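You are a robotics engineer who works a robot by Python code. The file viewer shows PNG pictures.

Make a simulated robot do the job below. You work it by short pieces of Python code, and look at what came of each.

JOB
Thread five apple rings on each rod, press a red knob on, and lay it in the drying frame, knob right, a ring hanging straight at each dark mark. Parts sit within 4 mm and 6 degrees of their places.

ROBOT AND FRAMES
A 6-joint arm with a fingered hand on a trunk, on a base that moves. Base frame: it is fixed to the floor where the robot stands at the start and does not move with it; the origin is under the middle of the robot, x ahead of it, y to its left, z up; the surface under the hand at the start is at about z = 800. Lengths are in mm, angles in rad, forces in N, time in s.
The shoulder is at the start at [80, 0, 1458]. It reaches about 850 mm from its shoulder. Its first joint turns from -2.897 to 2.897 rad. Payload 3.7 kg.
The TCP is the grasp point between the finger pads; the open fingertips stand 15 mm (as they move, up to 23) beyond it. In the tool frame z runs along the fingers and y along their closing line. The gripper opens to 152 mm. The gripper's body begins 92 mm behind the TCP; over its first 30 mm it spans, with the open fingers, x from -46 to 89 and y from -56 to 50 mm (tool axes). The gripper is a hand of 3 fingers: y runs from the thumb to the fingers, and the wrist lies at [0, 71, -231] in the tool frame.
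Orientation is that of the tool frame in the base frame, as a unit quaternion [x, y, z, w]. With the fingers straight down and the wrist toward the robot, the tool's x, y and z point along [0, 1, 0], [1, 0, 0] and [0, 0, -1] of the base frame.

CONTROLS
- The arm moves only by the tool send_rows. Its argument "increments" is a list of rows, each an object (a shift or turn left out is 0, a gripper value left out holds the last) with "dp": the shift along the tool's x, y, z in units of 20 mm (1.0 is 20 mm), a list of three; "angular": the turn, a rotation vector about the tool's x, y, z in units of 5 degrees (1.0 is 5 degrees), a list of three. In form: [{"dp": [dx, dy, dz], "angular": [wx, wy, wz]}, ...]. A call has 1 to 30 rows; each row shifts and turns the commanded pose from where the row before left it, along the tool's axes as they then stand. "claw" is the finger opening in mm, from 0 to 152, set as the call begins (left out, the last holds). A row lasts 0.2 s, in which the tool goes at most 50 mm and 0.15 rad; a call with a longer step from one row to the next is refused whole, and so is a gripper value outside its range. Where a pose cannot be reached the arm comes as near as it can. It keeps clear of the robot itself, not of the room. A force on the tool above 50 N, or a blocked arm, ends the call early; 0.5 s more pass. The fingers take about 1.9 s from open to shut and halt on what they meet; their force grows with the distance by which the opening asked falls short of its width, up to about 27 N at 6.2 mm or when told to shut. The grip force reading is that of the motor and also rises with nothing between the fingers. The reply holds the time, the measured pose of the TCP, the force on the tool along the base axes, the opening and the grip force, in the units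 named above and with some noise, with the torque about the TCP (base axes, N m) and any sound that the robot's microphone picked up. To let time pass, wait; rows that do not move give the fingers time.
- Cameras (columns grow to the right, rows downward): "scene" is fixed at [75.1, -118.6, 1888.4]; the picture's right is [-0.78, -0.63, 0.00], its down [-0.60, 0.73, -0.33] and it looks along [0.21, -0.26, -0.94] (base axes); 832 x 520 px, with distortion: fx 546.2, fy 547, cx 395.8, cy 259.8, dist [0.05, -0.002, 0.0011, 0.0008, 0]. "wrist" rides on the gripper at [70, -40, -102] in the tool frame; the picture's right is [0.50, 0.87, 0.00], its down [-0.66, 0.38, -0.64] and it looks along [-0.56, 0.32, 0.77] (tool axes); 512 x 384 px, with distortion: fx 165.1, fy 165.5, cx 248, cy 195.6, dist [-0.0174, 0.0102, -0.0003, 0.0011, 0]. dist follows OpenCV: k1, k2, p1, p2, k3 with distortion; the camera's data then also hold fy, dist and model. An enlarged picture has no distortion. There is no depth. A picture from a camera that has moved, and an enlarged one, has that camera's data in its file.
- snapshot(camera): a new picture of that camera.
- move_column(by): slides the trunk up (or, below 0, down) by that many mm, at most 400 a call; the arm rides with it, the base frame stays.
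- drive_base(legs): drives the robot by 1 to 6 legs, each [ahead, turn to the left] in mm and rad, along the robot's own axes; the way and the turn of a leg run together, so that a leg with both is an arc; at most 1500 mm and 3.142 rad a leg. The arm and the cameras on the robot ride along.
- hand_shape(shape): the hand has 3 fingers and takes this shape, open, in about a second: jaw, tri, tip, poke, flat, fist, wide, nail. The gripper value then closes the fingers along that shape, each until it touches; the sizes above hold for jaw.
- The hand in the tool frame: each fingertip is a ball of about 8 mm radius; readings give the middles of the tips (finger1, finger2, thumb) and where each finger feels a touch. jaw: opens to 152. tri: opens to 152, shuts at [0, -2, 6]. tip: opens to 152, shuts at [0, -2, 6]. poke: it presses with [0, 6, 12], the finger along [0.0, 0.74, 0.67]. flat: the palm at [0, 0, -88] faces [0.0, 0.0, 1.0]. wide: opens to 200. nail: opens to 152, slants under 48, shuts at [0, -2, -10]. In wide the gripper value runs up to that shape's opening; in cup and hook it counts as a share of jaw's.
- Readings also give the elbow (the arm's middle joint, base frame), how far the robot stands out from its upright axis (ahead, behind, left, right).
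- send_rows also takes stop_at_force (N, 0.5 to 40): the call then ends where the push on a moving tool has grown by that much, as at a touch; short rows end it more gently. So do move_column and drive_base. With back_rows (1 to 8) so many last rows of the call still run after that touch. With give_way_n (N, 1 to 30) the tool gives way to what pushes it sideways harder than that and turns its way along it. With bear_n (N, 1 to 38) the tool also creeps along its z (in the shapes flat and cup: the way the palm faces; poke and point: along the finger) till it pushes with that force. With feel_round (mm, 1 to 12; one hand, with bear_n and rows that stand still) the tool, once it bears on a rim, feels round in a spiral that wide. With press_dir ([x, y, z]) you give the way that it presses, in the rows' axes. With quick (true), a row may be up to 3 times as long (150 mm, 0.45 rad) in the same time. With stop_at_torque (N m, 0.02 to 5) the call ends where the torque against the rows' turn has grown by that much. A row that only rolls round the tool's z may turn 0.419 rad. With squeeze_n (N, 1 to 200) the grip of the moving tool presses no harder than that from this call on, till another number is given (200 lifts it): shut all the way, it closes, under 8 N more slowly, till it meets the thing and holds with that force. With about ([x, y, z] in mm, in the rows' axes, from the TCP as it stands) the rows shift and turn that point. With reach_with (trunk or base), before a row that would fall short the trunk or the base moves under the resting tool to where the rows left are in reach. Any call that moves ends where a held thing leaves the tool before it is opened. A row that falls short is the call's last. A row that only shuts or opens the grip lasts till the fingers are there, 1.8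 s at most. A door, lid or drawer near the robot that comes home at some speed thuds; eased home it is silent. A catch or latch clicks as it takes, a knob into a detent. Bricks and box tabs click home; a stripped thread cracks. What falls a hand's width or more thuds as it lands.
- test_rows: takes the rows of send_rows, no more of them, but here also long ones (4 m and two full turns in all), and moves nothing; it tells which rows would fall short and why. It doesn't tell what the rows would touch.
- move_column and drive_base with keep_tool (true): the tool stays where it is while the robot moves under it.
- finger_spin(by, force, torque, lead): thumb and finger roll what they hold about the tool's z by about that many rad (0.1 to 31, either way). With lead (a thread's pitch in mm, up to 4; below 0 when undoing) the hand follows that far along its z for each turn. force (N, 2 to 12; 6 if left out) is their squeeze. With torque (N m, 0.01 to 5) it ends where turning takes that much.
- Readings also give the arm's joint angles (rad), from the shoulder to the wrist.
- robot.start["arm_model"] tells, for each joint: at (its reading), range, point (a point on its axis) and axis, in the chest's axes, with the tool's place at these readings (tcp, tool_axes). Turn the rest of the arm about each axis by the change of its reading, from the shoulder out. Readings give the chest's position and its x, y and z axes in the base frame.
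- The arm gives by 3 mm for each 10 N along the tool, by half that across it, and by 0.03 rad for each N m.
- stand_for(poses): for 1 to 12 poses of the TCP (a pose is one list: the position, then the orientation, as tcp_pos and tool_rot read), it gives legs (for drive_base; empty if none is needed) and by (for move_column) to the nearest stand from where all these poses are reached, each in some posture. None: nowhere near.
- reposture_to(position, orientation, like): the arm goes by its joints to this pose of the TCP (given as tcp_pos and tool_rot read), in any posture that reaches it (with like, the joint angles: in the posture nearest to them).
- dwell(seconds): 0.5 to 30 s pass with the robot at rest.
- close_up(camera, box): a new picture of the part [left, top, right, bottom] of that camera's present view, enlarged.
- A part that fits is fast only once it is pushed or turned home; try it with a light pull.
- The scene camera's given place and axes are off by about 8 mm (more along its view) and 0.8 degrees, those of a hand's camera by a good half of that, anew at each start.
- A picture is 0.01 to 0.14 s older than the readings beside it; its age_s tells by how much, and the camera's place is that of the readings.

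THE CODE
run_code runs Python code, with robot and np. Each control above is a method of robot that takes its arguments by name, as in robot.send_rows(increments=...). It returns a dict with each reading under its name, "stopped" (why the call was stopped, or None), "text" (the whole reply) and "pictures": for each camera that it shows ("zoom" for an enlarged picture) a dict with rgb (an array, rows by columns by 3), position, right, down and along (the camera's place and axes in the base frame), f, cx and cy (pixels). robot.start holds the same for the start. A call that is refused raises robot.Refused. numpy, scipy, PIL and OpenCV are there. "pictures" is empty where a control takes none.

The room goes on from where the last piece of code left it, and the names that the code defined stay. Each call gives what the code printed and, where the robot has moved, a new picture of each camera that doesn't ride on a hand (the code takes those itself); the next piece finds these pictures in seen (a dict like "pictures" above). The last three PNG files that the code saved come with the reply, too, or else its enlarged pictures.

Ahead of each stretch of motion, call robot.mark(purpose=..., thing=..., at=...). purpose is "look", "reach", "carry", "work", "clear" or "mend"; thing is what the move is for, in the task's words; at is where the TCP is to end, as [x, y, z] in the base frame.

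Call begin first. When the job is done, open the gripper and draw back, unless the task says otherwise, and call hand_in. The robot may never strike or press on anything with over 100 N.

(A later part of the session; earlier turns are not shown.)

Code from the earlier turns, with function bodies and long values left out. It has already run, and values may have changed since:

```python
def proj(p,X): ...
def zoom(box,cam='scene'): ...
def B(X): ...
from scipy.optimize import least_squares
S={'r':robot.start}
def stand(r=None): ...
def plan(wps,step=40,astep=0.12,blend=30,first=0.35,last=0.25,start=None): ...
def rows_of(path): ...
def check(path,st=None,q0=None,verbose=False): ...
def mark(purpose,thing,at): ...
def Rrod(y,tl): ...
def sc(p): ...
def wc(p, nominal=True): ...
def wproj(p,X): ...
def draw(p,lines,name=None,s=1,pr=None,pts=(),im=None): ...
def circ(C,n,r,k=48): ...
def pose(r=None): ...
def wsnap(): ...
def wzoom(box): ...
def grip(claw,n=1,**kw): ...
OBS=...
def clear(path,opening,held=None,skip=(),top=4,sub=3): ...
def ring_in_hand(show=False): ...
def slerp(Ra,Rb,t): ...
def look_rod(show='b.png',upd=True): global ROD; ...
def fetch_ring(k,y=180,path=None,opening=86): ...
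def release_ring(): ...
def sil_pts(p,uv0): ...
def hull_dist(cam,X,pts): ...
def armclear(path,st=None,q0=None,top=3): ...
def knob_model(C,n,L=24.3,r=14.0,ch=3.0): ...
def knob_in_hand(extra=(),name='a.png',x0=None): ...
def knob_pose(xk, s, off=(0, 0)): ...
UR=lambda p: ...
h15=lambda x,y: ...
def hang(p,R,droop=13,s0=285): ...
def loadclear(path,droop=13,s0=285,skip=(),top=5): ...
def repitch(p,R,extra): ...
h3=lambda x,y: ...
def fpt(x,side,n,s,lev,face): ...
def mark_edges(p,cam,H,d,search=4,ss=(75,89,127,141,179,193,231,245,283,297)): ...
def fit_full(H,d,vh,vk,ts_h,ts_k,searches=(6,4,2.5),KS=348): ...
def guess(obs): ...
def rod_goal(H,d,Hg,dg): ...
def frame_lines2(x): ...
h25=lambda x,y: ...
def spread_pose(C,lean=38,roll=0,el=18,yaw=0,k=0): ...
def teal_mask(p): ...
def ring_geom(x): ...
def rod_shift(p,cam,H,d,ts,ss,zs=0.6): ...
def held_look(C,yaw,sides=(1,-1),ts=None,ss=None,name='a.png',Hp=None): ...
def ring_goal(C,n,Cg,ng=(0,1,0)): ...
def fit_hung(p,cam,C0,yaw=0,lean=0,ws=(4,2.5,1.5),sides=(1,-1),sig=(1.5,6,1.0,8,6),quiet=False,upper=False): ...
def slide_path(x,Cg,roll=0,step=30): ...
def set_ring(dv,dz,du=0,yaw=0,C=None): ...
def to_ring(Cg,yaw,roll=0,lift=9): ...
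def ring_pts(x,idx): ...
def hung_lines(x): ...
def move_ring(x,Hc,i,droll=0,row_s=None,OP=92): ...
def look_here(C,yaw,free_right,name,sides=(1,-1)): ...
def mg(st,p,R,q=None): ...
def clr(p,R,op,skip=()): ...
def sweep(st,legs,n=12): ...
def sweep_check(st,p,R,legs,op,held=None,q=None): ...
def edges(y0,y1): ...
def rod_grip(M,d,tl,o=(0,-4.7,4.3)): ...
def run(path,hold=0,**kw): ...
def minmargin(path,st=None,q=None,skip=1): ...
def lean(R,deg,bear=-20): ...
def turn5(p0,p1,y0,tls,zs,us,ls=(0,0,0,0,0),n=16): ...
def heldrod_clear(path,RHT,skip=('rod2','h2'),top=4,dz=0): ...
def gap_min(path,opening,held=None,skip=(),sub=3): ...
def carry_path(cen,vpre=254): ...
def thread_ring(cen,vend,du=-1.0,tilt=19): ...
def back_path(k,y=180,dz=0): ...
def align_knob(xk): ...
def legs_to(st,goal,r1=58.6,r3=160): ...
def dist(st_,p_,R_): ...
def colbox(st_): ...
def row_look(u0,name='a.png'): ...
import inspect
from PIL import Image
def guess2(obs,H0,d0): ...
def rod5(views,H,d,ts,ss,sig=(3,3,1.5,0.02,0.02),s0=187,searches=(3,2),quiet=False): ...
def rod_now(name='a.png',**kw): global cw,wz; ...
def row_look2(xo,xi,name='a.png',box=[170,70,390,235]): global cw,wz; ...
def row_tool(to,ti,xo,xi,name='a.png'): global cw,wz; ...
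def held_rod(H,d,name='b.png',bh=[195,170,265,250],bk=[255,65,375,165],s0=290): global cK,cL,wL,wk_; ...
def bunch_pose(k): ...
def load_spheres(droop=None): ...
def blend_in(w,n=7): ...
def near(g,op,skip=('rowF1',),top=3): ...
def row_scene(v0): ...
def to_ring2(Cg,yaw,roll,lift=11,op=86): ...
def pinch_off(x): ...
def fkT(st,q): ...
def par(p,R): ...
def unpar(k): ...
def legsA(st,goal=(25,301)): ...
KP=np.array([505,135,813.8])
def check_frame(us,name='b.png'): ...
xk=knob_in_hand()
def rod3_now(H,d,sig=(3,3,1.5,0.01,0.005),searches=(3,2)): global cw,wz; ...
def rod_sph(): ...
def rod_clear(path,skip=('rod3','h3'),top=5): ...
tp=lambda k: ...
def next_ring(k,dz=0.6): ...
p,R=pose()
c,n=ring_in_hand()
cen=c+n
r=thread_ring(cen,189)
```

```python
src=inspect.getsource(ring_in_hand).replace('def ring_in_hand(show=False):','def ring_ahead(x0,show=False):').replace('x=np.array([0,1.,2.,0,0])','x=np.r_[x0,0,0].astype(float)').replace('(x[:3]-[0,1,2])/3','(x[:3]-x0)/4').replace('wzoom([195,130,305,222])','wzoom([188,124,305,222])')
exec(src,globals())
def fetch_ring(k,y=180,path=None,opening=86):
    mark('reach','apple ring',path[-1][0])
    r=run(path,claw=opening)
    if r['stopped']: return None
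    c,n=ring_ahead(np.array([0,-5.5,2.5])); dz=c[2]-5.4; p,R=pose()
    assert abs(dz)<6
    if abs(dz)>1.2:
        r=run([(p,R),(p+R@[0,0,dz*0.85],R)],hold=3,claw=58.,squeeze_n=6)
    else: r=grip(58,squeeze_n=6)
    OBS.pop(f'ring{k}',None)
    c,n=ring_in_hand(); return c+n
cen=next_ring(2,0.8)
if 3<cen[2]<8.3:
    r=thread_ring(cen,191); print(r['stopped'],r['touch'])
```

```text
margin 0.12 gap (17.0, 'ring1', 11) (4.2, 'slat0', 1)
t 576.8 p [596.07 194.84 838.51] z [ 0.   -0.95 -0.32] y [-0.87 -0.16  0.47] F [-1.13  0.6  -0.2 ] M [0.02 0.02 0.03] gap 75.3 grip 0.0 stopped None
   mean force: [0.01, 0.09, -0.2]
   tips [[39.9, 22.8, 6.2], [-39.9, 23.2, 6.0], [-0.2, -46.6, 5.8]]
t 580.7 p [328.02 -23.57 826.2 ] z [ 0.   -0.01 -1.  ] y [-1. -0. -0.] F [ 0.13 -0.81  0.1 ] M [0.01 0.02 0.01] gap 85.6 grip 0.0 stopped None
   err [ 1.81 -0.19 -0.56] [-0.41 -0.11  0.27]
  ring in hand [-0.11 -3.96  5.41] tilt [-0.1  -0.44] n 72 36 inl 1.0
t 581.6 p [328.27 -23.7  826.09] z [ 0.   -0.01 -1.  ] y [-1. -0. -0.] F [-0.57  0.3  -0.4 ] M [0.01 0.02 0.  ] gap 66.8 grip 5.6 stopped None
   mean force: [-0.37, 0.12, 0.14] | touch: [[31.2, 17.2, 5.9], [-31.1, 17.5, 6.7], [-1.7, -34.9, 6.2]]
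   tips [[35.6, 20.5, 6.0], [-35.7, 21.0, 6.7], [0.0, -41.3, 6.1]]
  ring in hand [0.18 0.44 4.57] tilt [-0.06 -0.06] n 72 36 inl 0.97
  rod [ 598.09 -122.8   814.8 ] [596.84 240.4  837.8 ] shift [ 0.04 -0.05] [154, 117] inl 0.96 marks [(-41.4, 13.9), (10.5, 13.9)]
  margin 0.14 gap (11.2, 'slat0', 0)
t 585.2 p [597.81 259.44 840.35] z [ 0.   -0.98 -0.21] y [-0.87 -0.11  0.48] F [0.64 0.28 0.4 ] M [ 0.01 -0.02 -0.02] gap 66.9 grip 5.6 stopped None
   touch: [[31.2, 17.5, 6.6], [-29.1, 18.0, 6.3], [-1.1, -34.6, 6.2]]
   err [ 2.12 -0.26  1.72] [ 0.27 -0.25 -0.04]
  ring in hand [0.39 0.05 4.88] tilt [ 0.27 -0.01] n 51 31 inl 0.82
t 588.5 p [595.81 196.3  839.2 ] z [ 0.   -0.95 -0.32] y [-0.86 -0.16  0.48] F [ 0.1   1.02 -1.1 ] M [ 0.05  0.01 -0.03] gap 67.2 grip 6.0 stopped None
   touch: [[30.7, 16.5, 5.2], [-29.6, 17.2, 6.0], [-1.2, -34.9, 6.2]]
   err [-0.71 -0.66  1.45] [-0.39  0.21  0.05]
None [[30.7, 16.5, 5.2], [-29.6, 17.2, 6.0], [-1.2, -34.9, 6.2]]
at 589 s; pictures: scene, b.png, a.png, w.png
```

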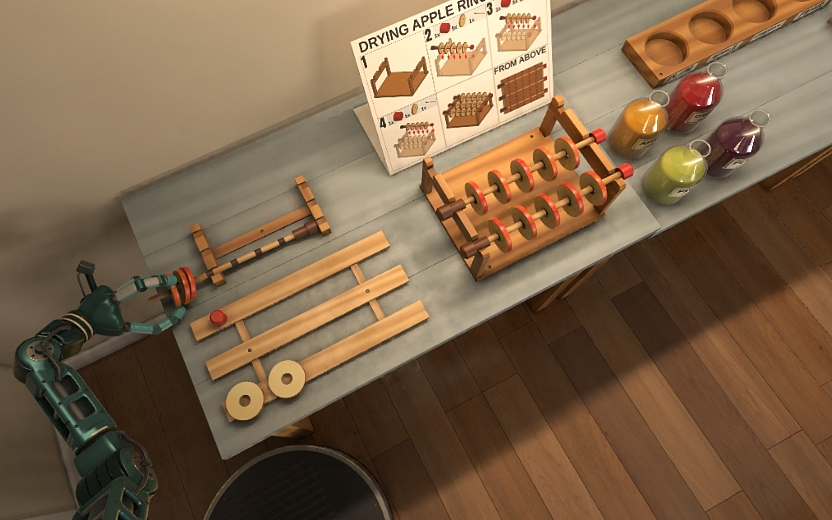

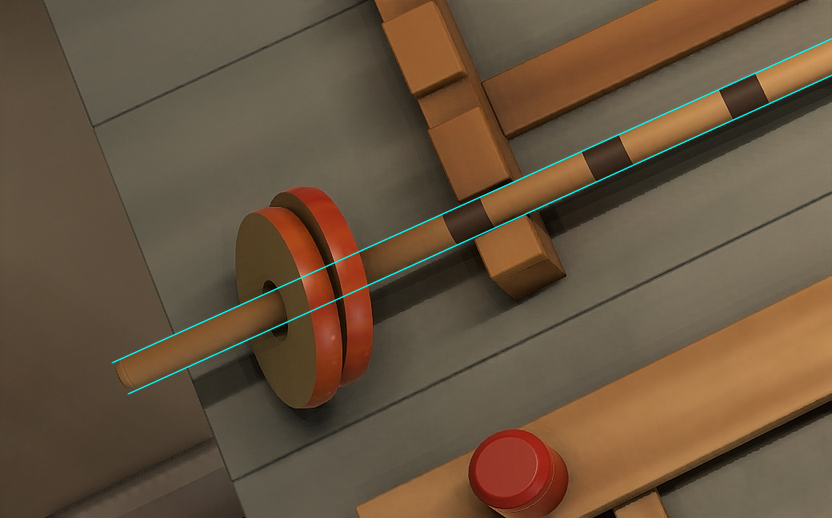

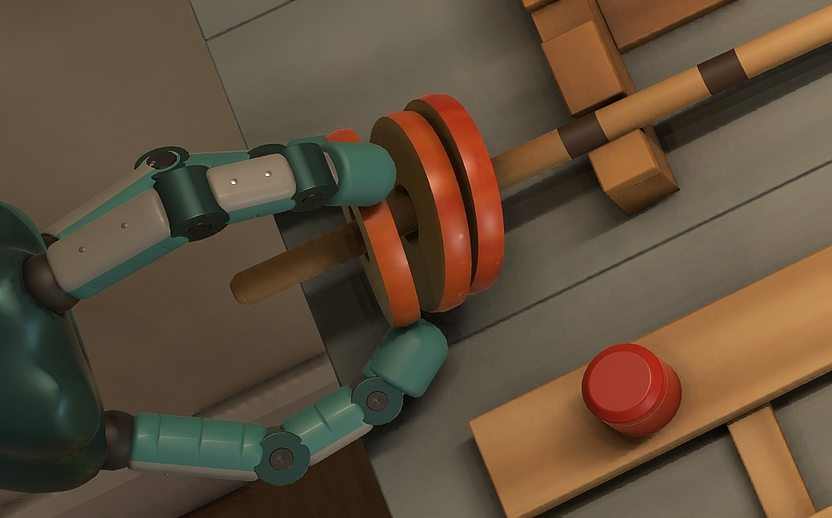

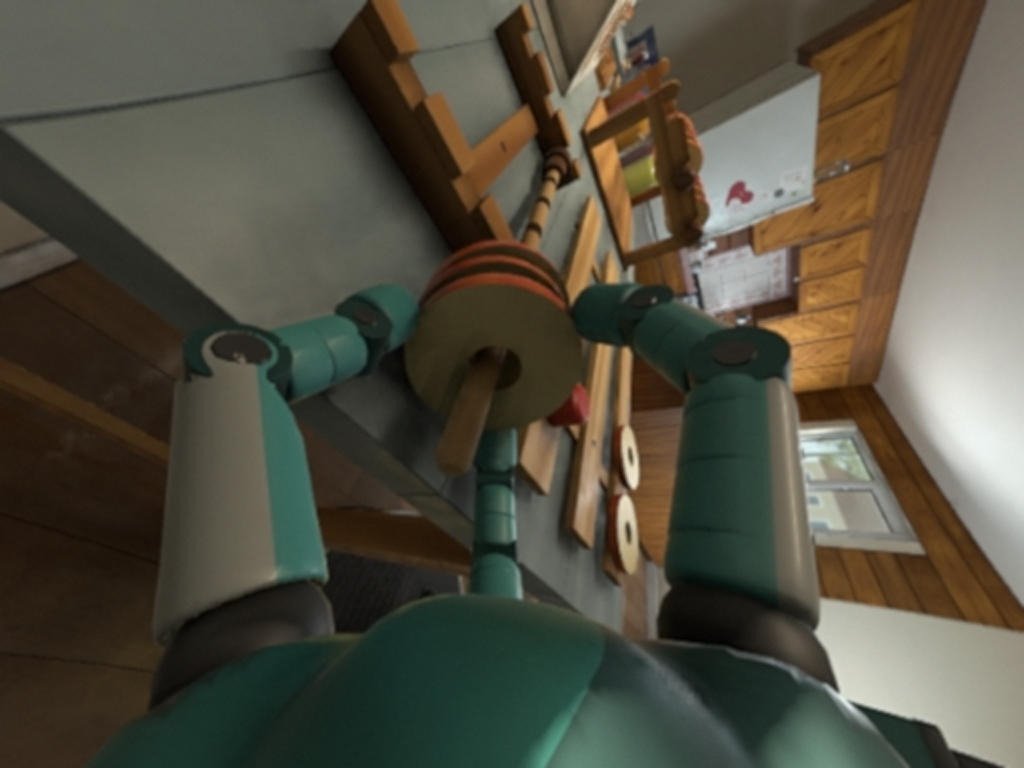

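```python
cen=next_ring(1,0.8)
if 3<cen[2]<8.3:
    r=thread_ring(cen,195); print(r['stopped'],r['touch'])
```

```text
margin 0.12 gap (17.4, 'ring0', 9) (3.9, 'slat0', 1)
t 589.9 p [595.88 196.36 839.63] z [ 0.   -0.95 -0.33] y [-0.86 -0.17  0.48] F [0.25 0.43 0.2 ] M [ 0.04 -0.    0.06] gap 75.9 grip 0.0 stopped None
   mean force: [0.15, 0.01, -0.34]
   tips [[39.6, 23.0, 6.2], [-40.2, 23.4, 6.1], [-0.2, -46.1, 6.4]]
t 593.3 p [327.03  62.81 826.68] z [-0.    0.01 -1.  ] y [-1.    0.01  0.  ] F [ 0.25  0.43 -0.4 ] M [-0.01  0.02 -0.03] gap 85.8 grip 0.1 stopped None
   err [-1.84  0.92  0.81] [ 0.49  0.2  -0.35]
  ring in hand [ 0.94 -6.92  6.67] tilt [0.17 0.55] n 72 36 inl 1.0
t 594.1 p [326.9   63.35 826.23] z [-0.    0.01 -1.  ] y [-1.    0.01  0.  ] F [ 0.53 -0.97  0.  ] M [ 0.    0.   -0.02] gap 66.8 grip 6.0 stopped None
   mean force: [-0.08, 0.13, -0.3] | touch: [[30.6, 17.0, 6.6], [-30.0, 18.1, 5.8], [-1.0, -35.1, 6.4]]
   err [-0.35  1.52  1.79] [-0.06 -0.03  0.01]
  ring in hand [0.42 0.5  6.44] tilt [-0.31  0.48] n 72 36 inl 0.91
  rod [ 598.22 -122.8   814.8 ] [595.6 240.4 837.8] shift [ 0.13 -1.23] [153, 116] inl 0.97 marks [(-41.9, 13.9), (9.9, 14.0)]
  margin 0.14 gap (11.8, 'slat0', 0)
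t 597.5 p [595.78 261.5  840.27] z [ 0.01 -0.98 -0.21] y [-0.87 -0.11  0.49] F [ 1.26 -0.65 -0.3 ] M [-0.03  0.01 -0.03] gap 66.0 grip 6.0 stopped None
   touch: [[31.3, 16.4, 5.9], [-30.3, 18.3, 6.5], [-0.4, -35.3, 6.7]]
   err [0.29 0.25 1.05] [ 0.13 -0.23  0.  ]
  ring in hand [0.39 0.59 6.75] tilt [-0.57  0.44] n 56 33 inl 0.81
t 600.6 p [595.57 202.74 839.59] z [ 0.01 -0.95 -0.32] y [-0.86 -0.17  0.48] F [-0.67  0.8   0.1 ] M [ 0.01  0.02 -0.02] gap 66.9 grip 5.8 stopped None
   touch: [[31.1, 17.4, 6.0], [-30.6, 18.1, 5.9], [-1.3, -34.7, 4.6]]
   err [1.19 0.99 0.82] [-0.12  0.23  0.15]
None [[31.1, 17.4, 6.0], [-30.6, 18.1, 5.9], [-1.3, -34.7, 4.6]]
at 601 s; pictures: scene, b.png, a.png, w.png
```

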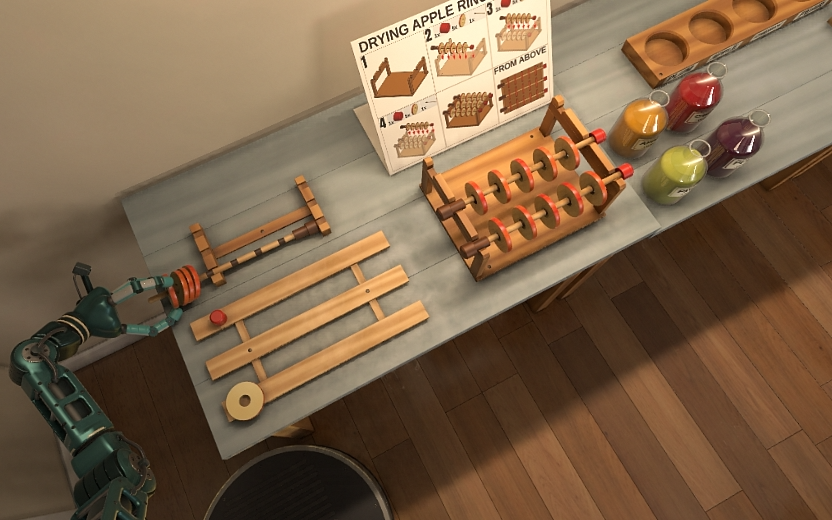

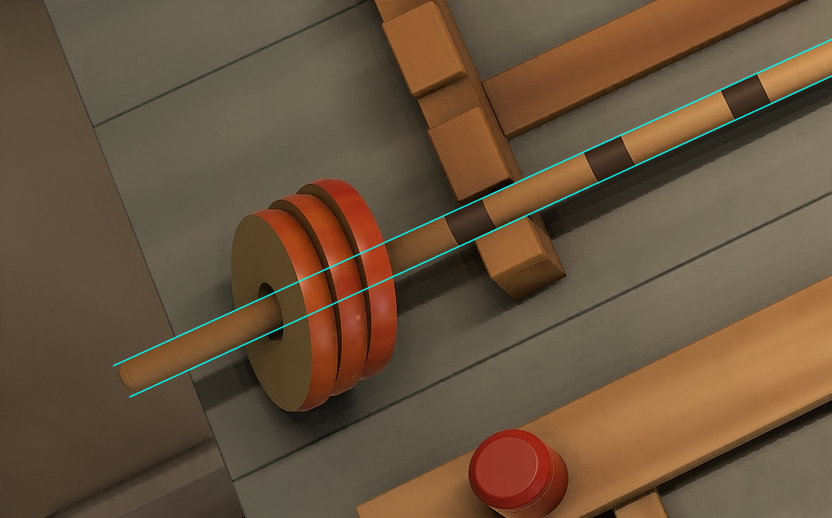

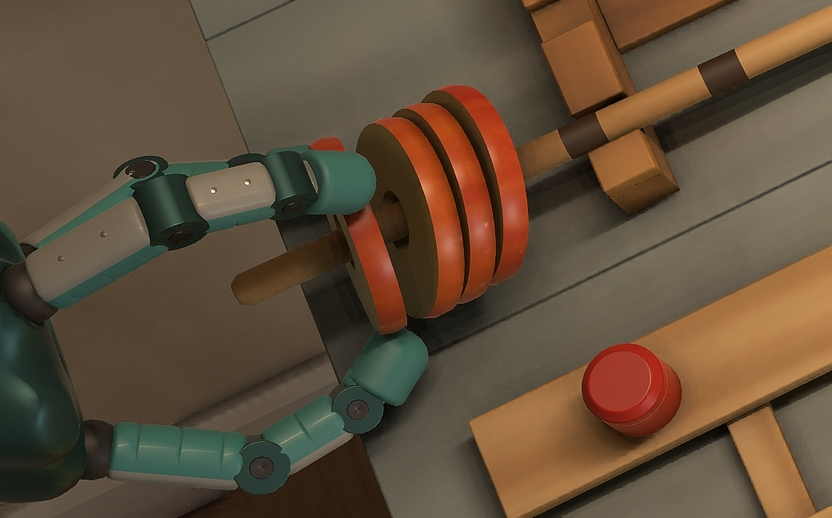

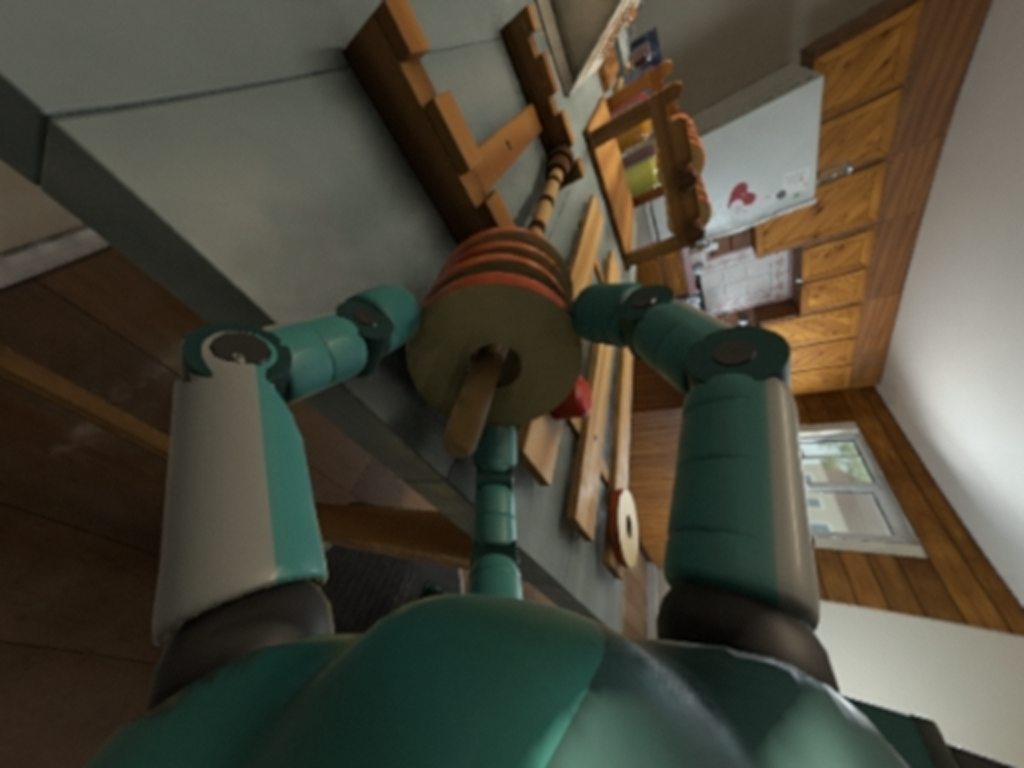

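```python
cen=next_ring(0,0.8)
if 3<cen[2]<8.3:
    t=robot.test_rows(increments=rows_of(carry_path(cen)))['text']; assert t.startswith('every'),t
    r=thread_ring(cen,197); print(r['stopped'],r['touch'])
```

```text
margin 0.06 gap (21.6, 'work', 0) (3.7, 'slat0', 1)
t 601.8 p [595.77 202.89 839.73] z [ 0.01 -0.95 -0.32] y [-0.86 -0.17  0.48] F [0.16 0.39 0.3 ] M [ 0.04 -0.01 -0.05] gap 76.0 grip 0.1 stopped None
   mean force: [0.15, -0.1, -0.15]
   tips [[39.9, 22.8, 6.2], [-40.3, 23.0, 6.3], [-0.3, -46.5, 5.6]]
t 605.4 p [327.7  149.1  825.54] z [ 0.  0. -1.] y [-1.  0. -0.] F [0.25 0.43 0.5 ] M [-0.01  0.03  0.03] gap 85.6 grip 0.1 stopped None
   err [-0.74  1.74 -2.47] [ 0.01 -0.03 -0.22]
  ring in hand [ 1.78 -5.76  3.34] tilt [-0.13 -0.11] n 72 36 inl 0.99
t 606.4 p [327.91 149.2  826.69] z [ 0. -0. -1.] y [-1.  0. -0.] F [-0.41  0.7  -0.2 ] M [ 0.04 -0.02  0.03] gap 67.4 grip 6.0 stopped None
   mean force: [0.0, -0.08, 0.25] | touch: [[30.5, 16.5, 6.5], [-29.7, 19.3, 6.0], [-0.6, -34.9, 5.4]]
   err [ 0.61  0.3  -1.72] [-0.04 -0.   -0.04]
  ring in hand [0.23 0.61 5.07] tilt [0.45 0.03] n 72 36 inl 0.94
  rod [ 598.19 -122.8   814.8 ] [595.69 240.4  837.8 ] shift [-0.02  0.08] [157, 117] inl 0.92 marks [(-41.9, 13.9), (10.0, 13.9)]
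  margin 0.07 gap (11.9, 'slat0', 0)
t 609.8 p [595.72 260.13 839.8 ] z [ 0.01 -0.98 -0.21] y [-0.87 -0.12  0.48] F [ 0.67 -0.04 -0.1 ] M [ 0.02 -0.01 -0.01] gap 66.1 grip 5.6 stopped None
   touch: [[31.1, 16.9, 6.5], [-29.7, 18.0, 6.3], [-1.8, -34.2, 6.5]]
   err [-0.69  0.25  0.19] [ 0.11 -0.38  0.31]
  ring in hand [0.1  0.7  5.33] tilt [-0.26 -0.12] n 36 23 inl 0.83
t 612.7 p [595.43 203.2  839.73] z [ 0.   -0.95 -0.32] y [-0.86 -0.16  0.48] F [-0.78  0.54 -0.7 ] M [ 0.01 -0.01 -0.01] gap 66.1 grip 5.9 stopped None
   touch: [[30.9, 16.8, 5.4], [-29.8, 17.8, 5.4], [-1.0, -34.7, 5.7]]
   err [-0.01  0.53  1.73] [-0.33  0.28 -0.12]
None [[30.9, 16.8, 5.4], [-29.8, 17.8, 5.4], [-1.0, -34.7, 5.7]]
at 613 s; pictures: scene, b.png, a.png, w.png
```

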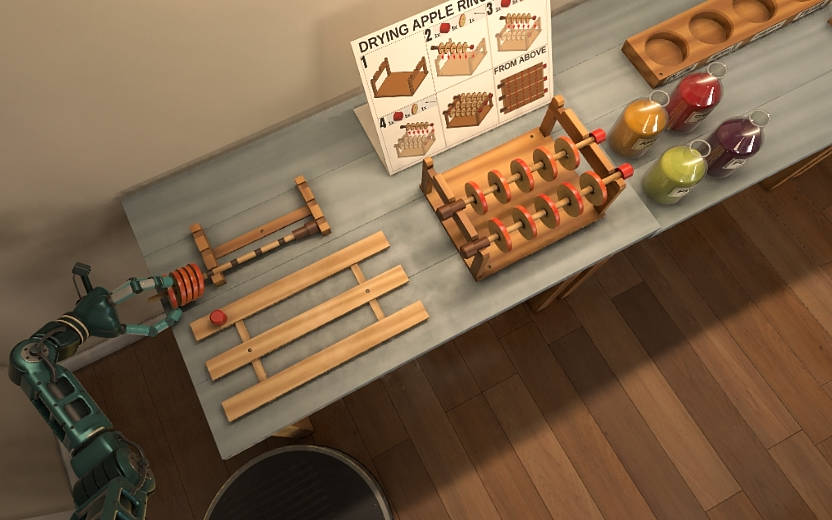

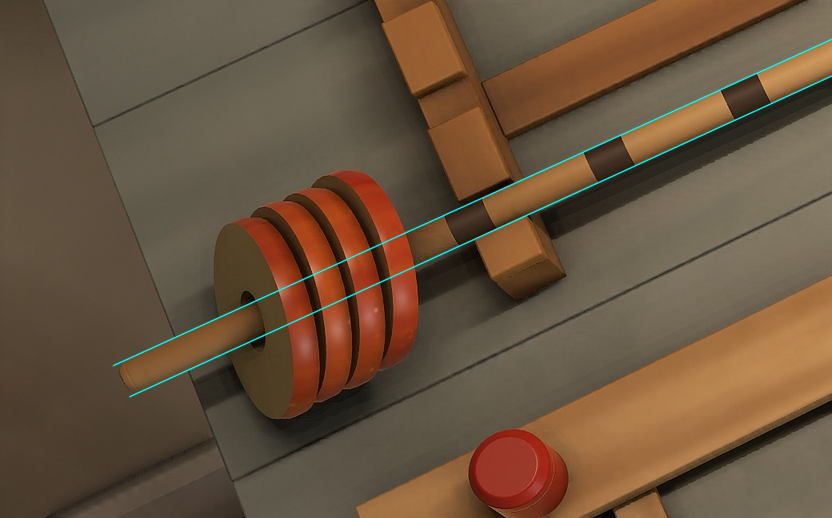

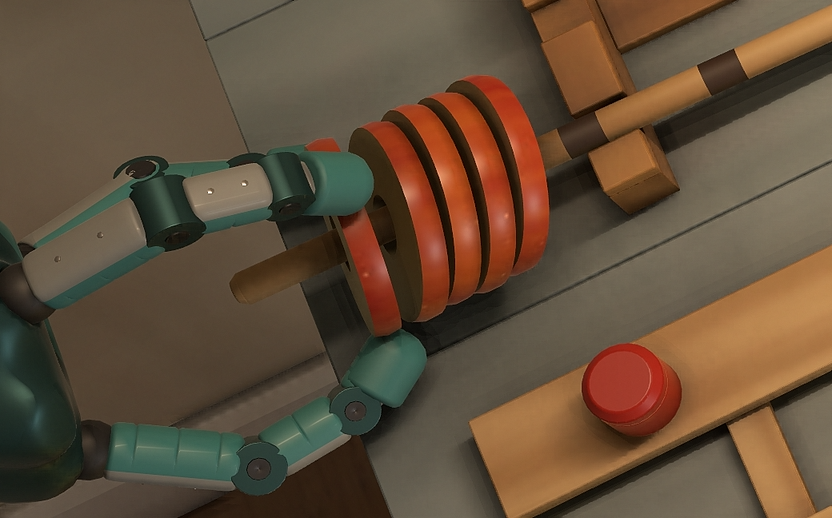

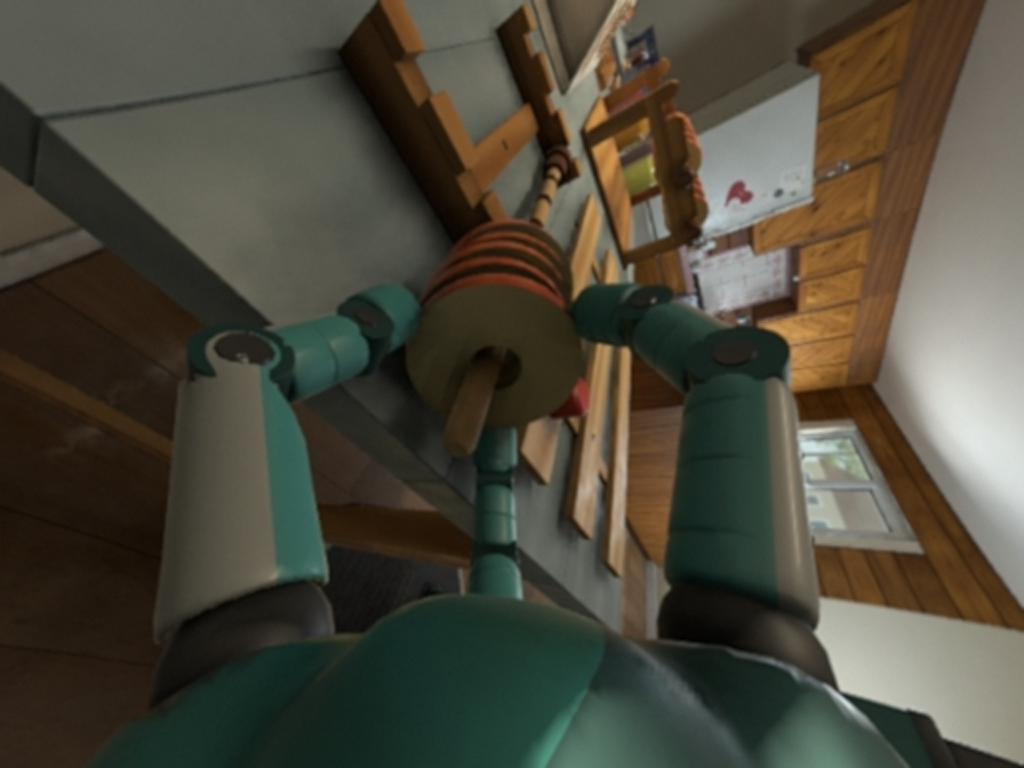

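```python
z=zoom([195,300,240,335]); cz=sc(z); pts=sil_pts(z,proj(cz,B([KP+[0,0,12]]))[0])
s=least_squares(lambda x:hull_dist(cz,knob_model(np.array([x[0],x[1],KP[2]]),[0,0,1]),pts)+x[2],[KP[0],KP[1],0.5],loss='cauchy'); print(s.x)
KQ=np.array([s.x[0],s.x[1],KP[2]]); OBS['kp']=('c',KQ,KQ+[0,0,24.5],14)
OBS['bunch']=('c',np.array([596,138,835.8]),np.array([596,212,835.8]),36)
Rk=Rrod(196,-10); pk=KQ+[0,0,15.8]-Rk@[0,0,6]; p0,R0=pose()
w=[(p0+[-1,34,8],R0),(p0+[-25,52,62],slerp(R0,Rk,0.2)),(np.array([505,205,900]),slerp(R0,Rk,0.65)),(pk+[0,0,38],Rk),(pk+[0,0,22],Rk)]
path=plan(w,blend=24,step=42,astep=0.13,last=0.2); check(path); clear(path[2:6],77); clear(path[4:],50); print(near((pk,Rk),42,skip=('kp',)))
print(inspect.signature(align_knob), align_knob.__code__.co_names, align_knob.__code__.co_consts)
```

```text
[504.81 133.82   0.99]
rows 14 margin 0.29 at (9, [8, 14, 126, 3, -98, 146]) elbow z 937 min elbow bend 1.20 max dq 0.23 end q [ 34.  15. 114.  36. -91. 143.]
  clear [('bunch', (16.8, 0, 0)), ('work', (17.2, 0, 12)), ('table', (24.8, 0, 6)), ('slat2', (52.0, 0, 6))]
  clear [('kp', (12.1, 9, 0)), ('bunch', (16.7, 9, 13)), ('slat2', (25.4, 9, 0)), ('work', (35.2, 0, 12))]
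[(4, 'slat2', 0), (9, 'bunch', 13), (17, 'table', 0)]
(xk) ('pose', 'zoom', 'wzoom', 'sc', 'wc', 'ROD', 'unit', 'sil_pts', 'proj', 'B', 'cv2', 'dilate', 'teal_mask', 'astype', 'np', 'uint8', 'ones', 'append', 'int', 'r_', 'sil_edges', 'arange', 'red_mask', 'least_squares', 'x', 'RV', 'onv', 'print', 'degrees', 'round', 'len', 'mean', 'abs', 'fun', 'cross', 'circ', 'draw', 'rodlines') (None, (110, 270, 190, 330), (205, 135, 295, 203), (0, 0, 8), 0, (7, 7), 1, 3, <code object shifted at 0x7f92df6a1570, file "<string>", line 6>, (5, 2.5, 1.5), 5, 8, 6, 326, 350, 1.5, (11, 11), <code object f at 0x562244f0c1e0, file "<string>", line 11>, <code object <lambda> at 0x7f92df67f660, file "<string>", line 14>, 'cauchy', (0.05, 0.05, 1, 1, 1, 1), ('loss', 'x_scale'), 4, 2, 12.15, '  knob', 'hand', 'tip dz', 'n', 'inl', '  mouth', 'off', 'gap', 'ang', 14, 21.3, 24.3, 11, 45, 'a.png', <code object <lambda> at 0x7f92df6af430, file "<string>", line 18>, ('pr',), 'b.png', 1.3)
at 613 s; pictures: 1042_zoom.png
```

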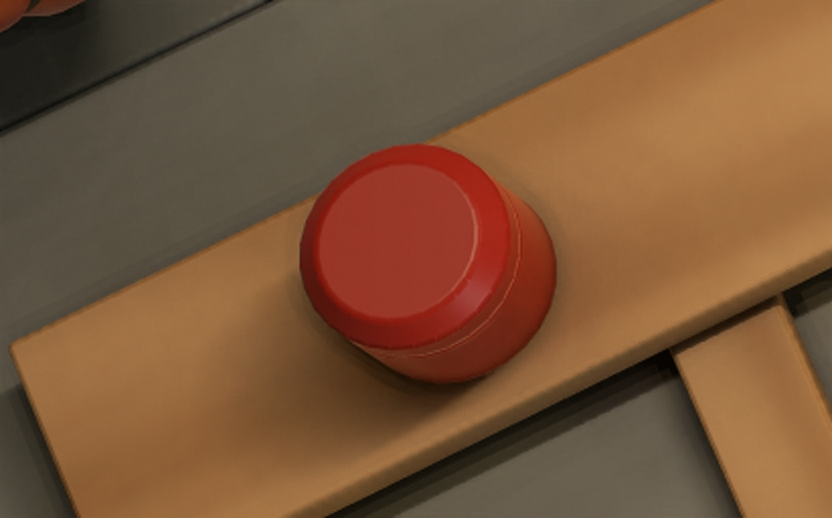

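```python
clear(path[2:],77); assert minmargin(path)>0.05 and gap_min(path[3:],77)[0]>5
release_ring(); mark('reach','red knob',pk)
p0,R0=pose(); w[0]=(p0+[-1,34,8],R0); path=plan(w,blend=24,step=42,astep=0.13,last=0.2)
r=run(path); assert not r['stopped']
S['w']=wsnap(); c=wproj(S['w'],[KQ+[0,0,12]])[0]; z_=wzoom([c[0]-55,c[1]-41,c[0]+55,c[1]+41]); cam=wc(z_); pts=sil_pts(z_,proj(cam,B([KQ+[0,0,12]]))[0])
s=least_squares(lambda x:np.r_[hull_dist(cam,knob_model(x[:3],[0,0,1]),pts)+1.7,(x[2]-KQ[2])/0.5],KQ,loss='cauchy'); print(s.x,np.median(np.abs(s.fun))); KW=s.x
draw(z_,[circ(KW,[0,0,1],14),circ(KW+[0,0,24.3],[0,0,1],11)],'a.png',2); look_rod()
```

```text
clear [('bunch', (7.4, 11, 12)), ('work', (17.2, 0, 12)), ('kp', (24.1, 11, 0)), ('slat2', (24.3, 11, 0))]
t 613.9 p [595.38 203.39 839.97] z [ 0.   -0.95 -0.32] y [-0.86 -0.16  0.48] F [-0.42  0.47 -0.1 ] M [-0.02 -0.01 -0.02] gap 76.3 grip 0.1 stopped None
   mean force: [0.27, 0.42, -0.27]
   tips [[40.4, 22.4, 5.5], [-40.3, 23.3, 5.3], [-0.5, -46.3, 6.2]]
t 617.2 p [504.51 133.27 857.94] z [ 0.17  0.06 -0.98] y [-0.95 -0.27 -0.18] F [-0.2 -0.3  0.4] M [ 0.   -0.01  0.  ] gap 77.4 grip 0.1 stopped None
   err [ 2.02 -0.75  1.23] [0.4  0.01 0.2 ]
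[503.76 134.52 813.37] 0.4412510292840579
  rod [ 599.25 -122.8   814.8 ] [594.92 240.4  837.8 ] shift [ 1.06 -0.76] [160, 119] inl 0.96 marks [(-41.9, 14.0), (10.1, 13.9)]
at 617 s; pictures: scene, a.png, b.png
```

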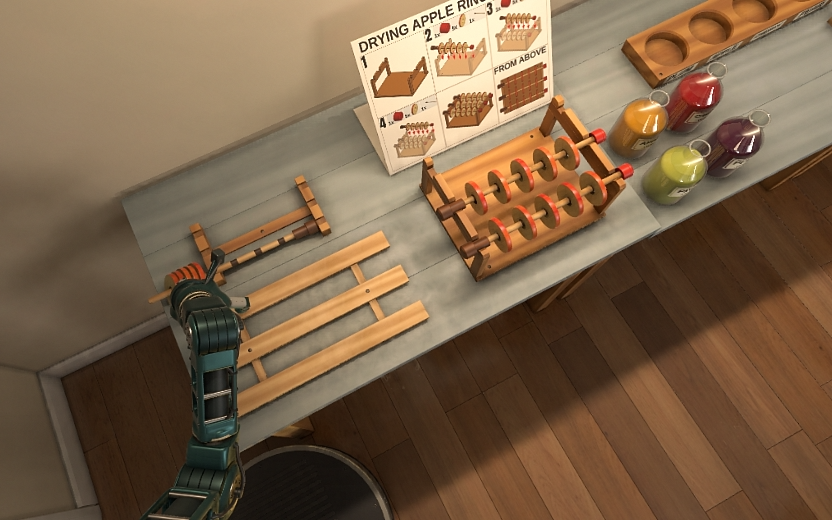

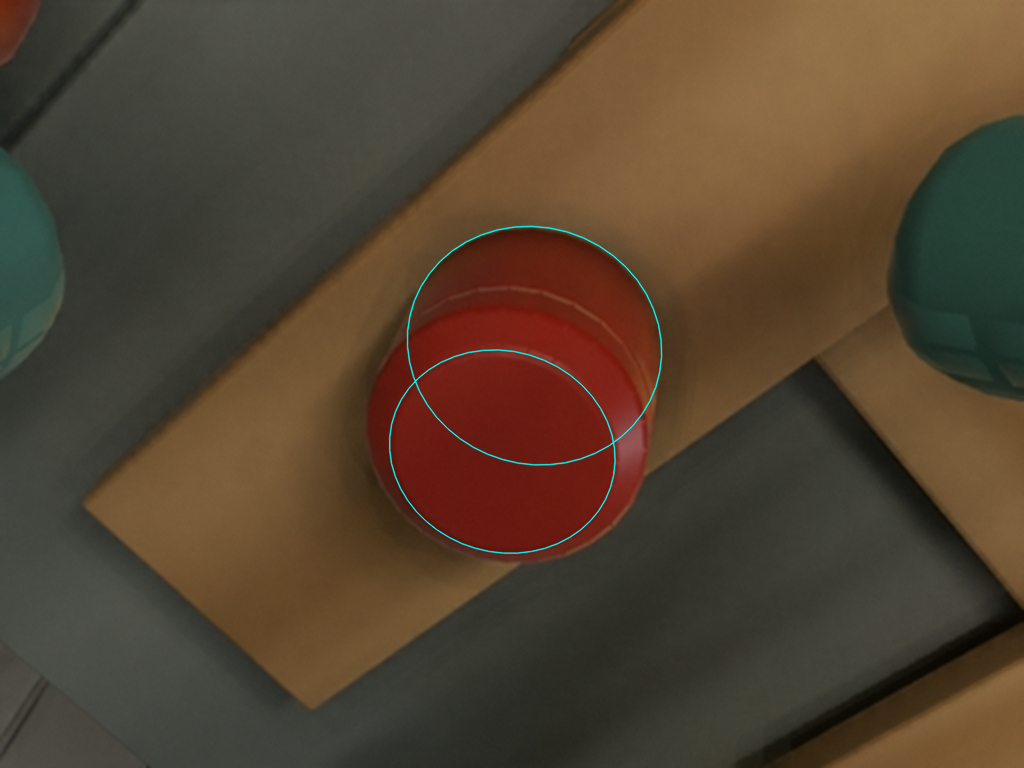

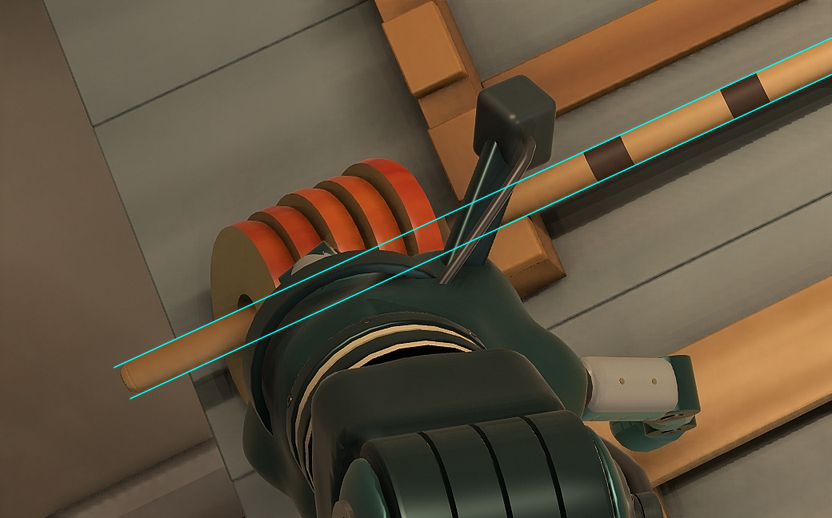

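```python
import inspect
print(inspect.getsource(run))
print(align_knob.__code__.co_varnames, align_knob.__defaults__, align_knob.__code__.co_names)
print(pose(), np.round(stand(),2))
for n in ['kp','work','wh','bunch','strip','barL','barR']: print(n,OBS[n])
g=(KW+[0,0,15.8]-Rk@[0,0,6],Rk)
print(g, near(g,42,skip=('kp',),top=5))
print(xk if 'xk' in globals() else None)
```

```text
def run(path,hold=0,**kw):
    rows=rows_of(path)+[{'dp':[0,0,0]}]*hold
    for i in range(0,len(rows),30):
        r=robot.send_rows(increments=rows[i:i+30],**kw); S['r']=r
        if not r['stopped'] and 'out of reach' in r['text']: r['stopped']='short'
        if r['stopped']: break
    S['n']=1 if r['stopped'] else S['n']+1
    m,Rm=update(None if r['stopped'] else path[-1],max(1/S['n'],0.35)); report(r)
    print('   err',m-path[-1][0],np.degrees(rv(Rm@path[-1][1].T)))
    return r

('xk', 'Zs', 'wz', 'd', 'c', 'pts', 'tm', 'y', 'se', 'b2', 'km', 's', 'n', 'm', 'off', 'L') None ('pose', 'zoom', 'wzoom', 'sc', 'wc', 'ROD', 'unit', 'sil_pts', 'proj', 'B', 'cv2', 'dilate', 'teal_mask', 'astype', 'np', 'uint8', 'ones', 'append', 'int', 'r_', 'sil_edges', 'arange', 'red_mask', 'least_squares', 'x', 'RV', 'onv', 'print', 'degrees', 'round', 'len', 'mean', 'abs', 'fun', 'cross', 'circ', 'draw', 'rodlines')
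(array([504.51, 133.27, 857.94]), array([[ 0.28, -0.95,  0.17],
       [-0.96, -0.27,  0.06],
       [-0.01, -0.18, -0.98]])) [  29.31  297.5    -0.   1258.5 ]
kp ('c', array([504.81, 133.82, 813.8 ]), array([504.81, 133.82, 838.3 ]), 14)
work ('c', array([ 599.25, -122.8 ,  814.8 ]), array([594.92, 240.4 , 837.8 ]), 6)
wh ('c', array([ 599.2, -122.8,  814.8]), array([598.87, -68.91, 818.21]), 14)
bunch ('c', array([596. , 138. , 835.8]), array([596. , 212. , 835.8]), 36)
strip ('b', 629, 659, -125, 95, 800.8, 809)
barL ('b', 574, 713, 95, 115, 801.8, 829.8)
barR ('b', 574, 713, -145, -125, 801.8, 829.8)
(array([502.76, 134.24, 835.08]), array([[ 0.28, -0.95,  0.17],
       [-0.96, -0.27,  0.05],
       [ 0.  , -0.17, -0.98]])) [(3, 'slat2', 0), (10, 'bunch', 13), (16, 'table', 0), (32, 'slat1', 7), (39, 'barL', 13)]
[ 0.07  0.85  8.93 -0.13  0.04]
at 617 s; pictures: none, as the robot has not moved
```

```python
g=(KW+[0,0,15.8]-Rk@[0,0,6],Rk)
path=plan([g],step=10,first=0.6,last=0.35); check(path)
mark('reach','red knob',g[0])
r=run(path,claw=42.,stop_at_force=5)
z_=wzoom([190,130,310,230]); 
Image.fromarray(draw(z_,[circ(KW,np.array([0,0,1.]),14),circ(KW+[0,0,24.3],np.array([0,0,1.]),14)],s=1.6)).save('a.png')
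```

```text
rows 4 margin 0.44 at (1, [34, 15, 113, 36, -90, 142]) elbow z 934 min elbow bend 1.94 max dq 0.03 end q [ 34.  13. 111.  36. -87. 140.]
t 618.6 p [502.47 133.84 834.95] z [ 0.17  0.05 -0.98] y [-0.95 -0.27 -0.18] F [-0.2 -0.3  0.1] M [ 0.01 -0.03  0.  ] gap 40.0 grip 0.2 stopped None
   err [-0.83 -1.14 -0.35] [ 0.39 -0.03 -0.25]
at 619 s; pictures: scene, a.png
```

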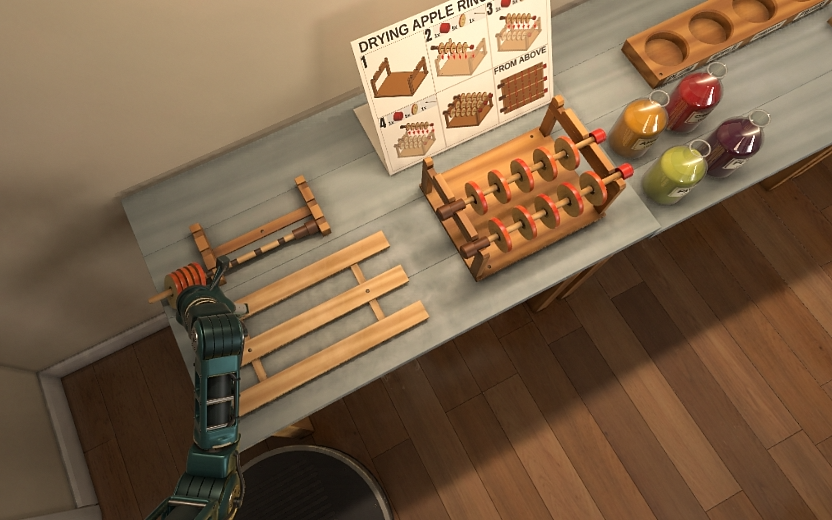

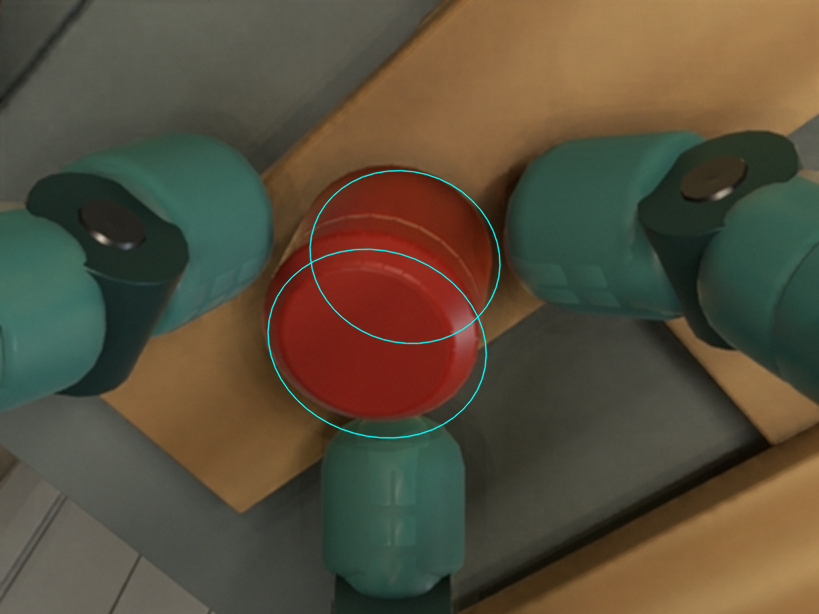

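```python
r=grip(16,squeeze_n=10)
OBS.pop('kp',None)
xk=knob_in_hand(); print(xk)
pk,Rk2=knob_pose(xk,9); print(pk,Rk2)
print(r['text'][-600:])
```

```text
t 619.8 p [502.29 133.73 834.87] z [ 0.16  0.05 -0.99] y [-0.95 -0.27 -0.17] F [-0.59 -0.15 -0.6 ] M [-0.04  0.01 -0.01] gap 27.3 grip 9.6 stopped None
   mean force: [0.13, -0.11, 0.1] | touch: [[10.2, 6.6, 5.4], [-13.3, 6.0, 4.8], [-0.2, -14.1, 4.9]]
   tips [[17.1, 9.3, 5.3], [-18.1, 9.2, 4.9], [-0.1, -19.9, 5.2]]
  knob in hand: centre [-0.56  1.21  7.69] tilt [-9.39 -0.62] [440] inl 0.6
[-0.56  1.21  7.69 -0.16 -0.01]
[594.76 269.25 840.07] [[ 0.5  -0.85  0.16]
 [-0.04 -0.2  -0.98]
 [ 0.87  0.48 -0.13]]
0.02, -0.01]
finger_gap: 27.3
grasp_force: 9.6
shape: jaw
fingertips: [[17.1, 9.3, 5.3], [-18.1, 9.2, 4.9], [-0.1, -19.9, 5.2]]
touch: [[10.2, 6.6, 5.4], [-13.3, 6.0, 4.8], [-0.2, -14.1, 4.9]]
joint angles: [0.59, 0.225, 0.0, 1.936, 0.621, -1.518, 2.454]
elbow: [279.2, 136.8, 932.8]
joints allow a turn about the tool's z of: [0.524, -0.873]
trunk travel left (down, up): [-621.0, 219.0]
robot x, y, heading: [144.0, 263.6, -0.406]
stands out: [535.0, 268.0, 304.0, 304.0]
chest position: [144.5, 261.5, 1258.5]
chest axes: [[0.9179, -0.3969, -0.0001], [0.3969, 0.9179, 0.0001], [0.0, -0.0001, 1.0]]
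at 620 s; pictures: scene, a.png
```

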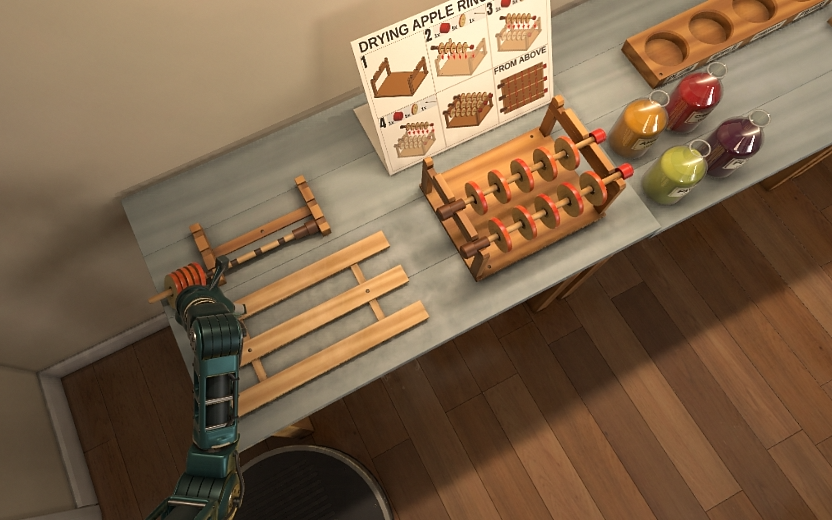

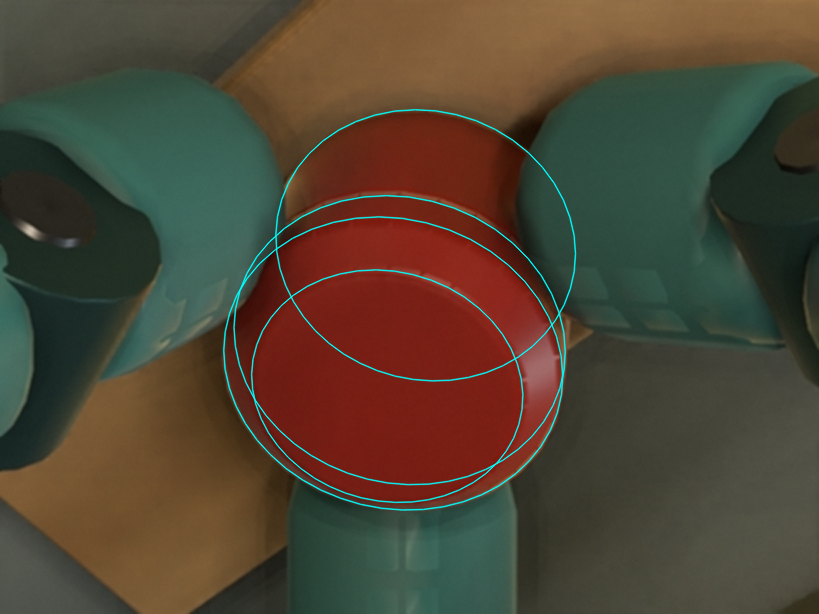

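```python
p0,R0=pose()
pe,Re=knob_pose(xk,9,off=(0.7,-1.5))
best=None
for (a,b,c,f1,f2) in [((484,200,884),(548,290,866),0,0.35,0.85),((488,220,890),(565,296,858),0,0.5,0.95),((488,210,880),(560,295,858),0,0.45,0.9),((490,215,880),(570,295,852),0,0.55,0.95)]:
    w=[(np.r_[p0[:2]+[-2,0],856.],R0),(np.array(a,float),slerp(R0,Re,f1)),(np.array(b,float),slerp(R0,Re,f2)),(pe+[-1,10,1],Re),(pe,Re)]
    path=plan(w,blend=28,step=42,astep=0.13)
    print(a,b,len(path),round(minmargin(path),2),gap_min(path[2:],27,'knob',skip=('work',)),gap_min(path[:-2],27,'knob',skip=('slat2','bunch')))
    check(path)
```

```text
(484, 200, 884) (548, 290, 866) 16 0.26 (22.0, 'slat2', 0) (9.2, 'table', 0)
rows 15 margin 0.26 at (15, [-25, 24, 61, -66, -68, 157]) elbow z 925 min elbow bend 1.06 max dq 0.22 end q [-25.  24.  61. -66. -68. 157.]
(488, 220, 890) (565, 296, 858) 16 0.26 (21.5, 'slat2', 0) (9.2, 'table', 0)
rows 15 margin 0.26 at (15, [-25, 24, 61, -66, -68, 157]) elbow z 924 min elbow bend 1.06 max dq 0.22 end q [-25.  24.  61. -66. -68. 157.]
(488, 210, 880) (560, 295, 858) 16 0.26 (20.5, 'slat2', 0) (9.2, 'table', 0)
rows 15 margin 0.26 at (15, [-25, 24, 61, -66, -68, 157]) elbow z 924 min elbow bend 1.06 max dq 0.21 end q [-25.  24.  61. -66. -68. 157.]
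(490, 215, 880) (570, 295, 852) 16 0.26 (20.0, 'slat2', 0) (9.2, 'table', 0)
rows 15 margin 0.26 at (15, [-25, 24, 61, -66, -68, 157]) elbow z 923 min elbow bend 1.06 max dq 0.22 end q [-25.  24.  61. -66. -68. 157.]
at 620 s; pictures: none, as the robot has not moved
```

```python
w=[(np.r_[p0[:2]+[-2,0],856.],R0),(np.array([488,210,880.]),slerp(R0,Re,0.45)),(np.array([560,295,858.]),slerp(R0,Re,0.9)),(pe+[-1,10,1],Re),(pe,Re)]
path=plan(w,blend=28,step=42,astep=0.13)
clear(path,27,'knob'); armclear(path)
mark('carry','red knob',pe)
r=run(path)
AK=align_knob(xk); print(AK if not isinstance(AK,tuple) else [a for a in AK if np.size(a)<20])
```

```text
clear [('slat2', (-3.8, 0, 22)), ('work', (4.0, 14, 22)), ('table', (9.2, 0, 22)), ('bunch', (14.0, 0, 14))]
  arm [('table', (76, 2, 2)), ('slat0', (95, 0, 3)), ('slat1', (136, 0, 4))]
t 623.2 p [595.35 269.73 838.7 ] z [ 0.16 -0.98 -0.14] y [-0.85 -0.21  0.48] F [ 0.22 -0.01 -0.3 ] M [ 0.01  0.   -0.03] gap 27.5 grip 9.7 stopped None
   touch: [[11.2, 7.2, 4.5], [-12.8, 6.7, 4.1], [-0.4, -13.6, 3.7]]
   err [-0.33  1.39  0.37] [ 0.19  0.05 -0.01]
  knob [-0.56  1.21  7.69] [-8.44 -1.53] hand [-0.82  0.03  2.86] tip dz 0.5 n 21 inl 0.44
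  mouth [594.66 249.93 839.53] off [-0.16  0.    0.61] gap 9.5 ang [-1.45  0.01 -0.36]
[array([-0.56,  1.21,  7.69, -0.15, -0.03, -0.82,  0.03,  2.86,  0.5 ]), array([594.66, 249.93, 839.53]), array([ 0.02, -1.  , -0.09]), array([-0.16,  0.  ,  0.61])]
at 623 s; pictures: scene, a.png, b.png
```

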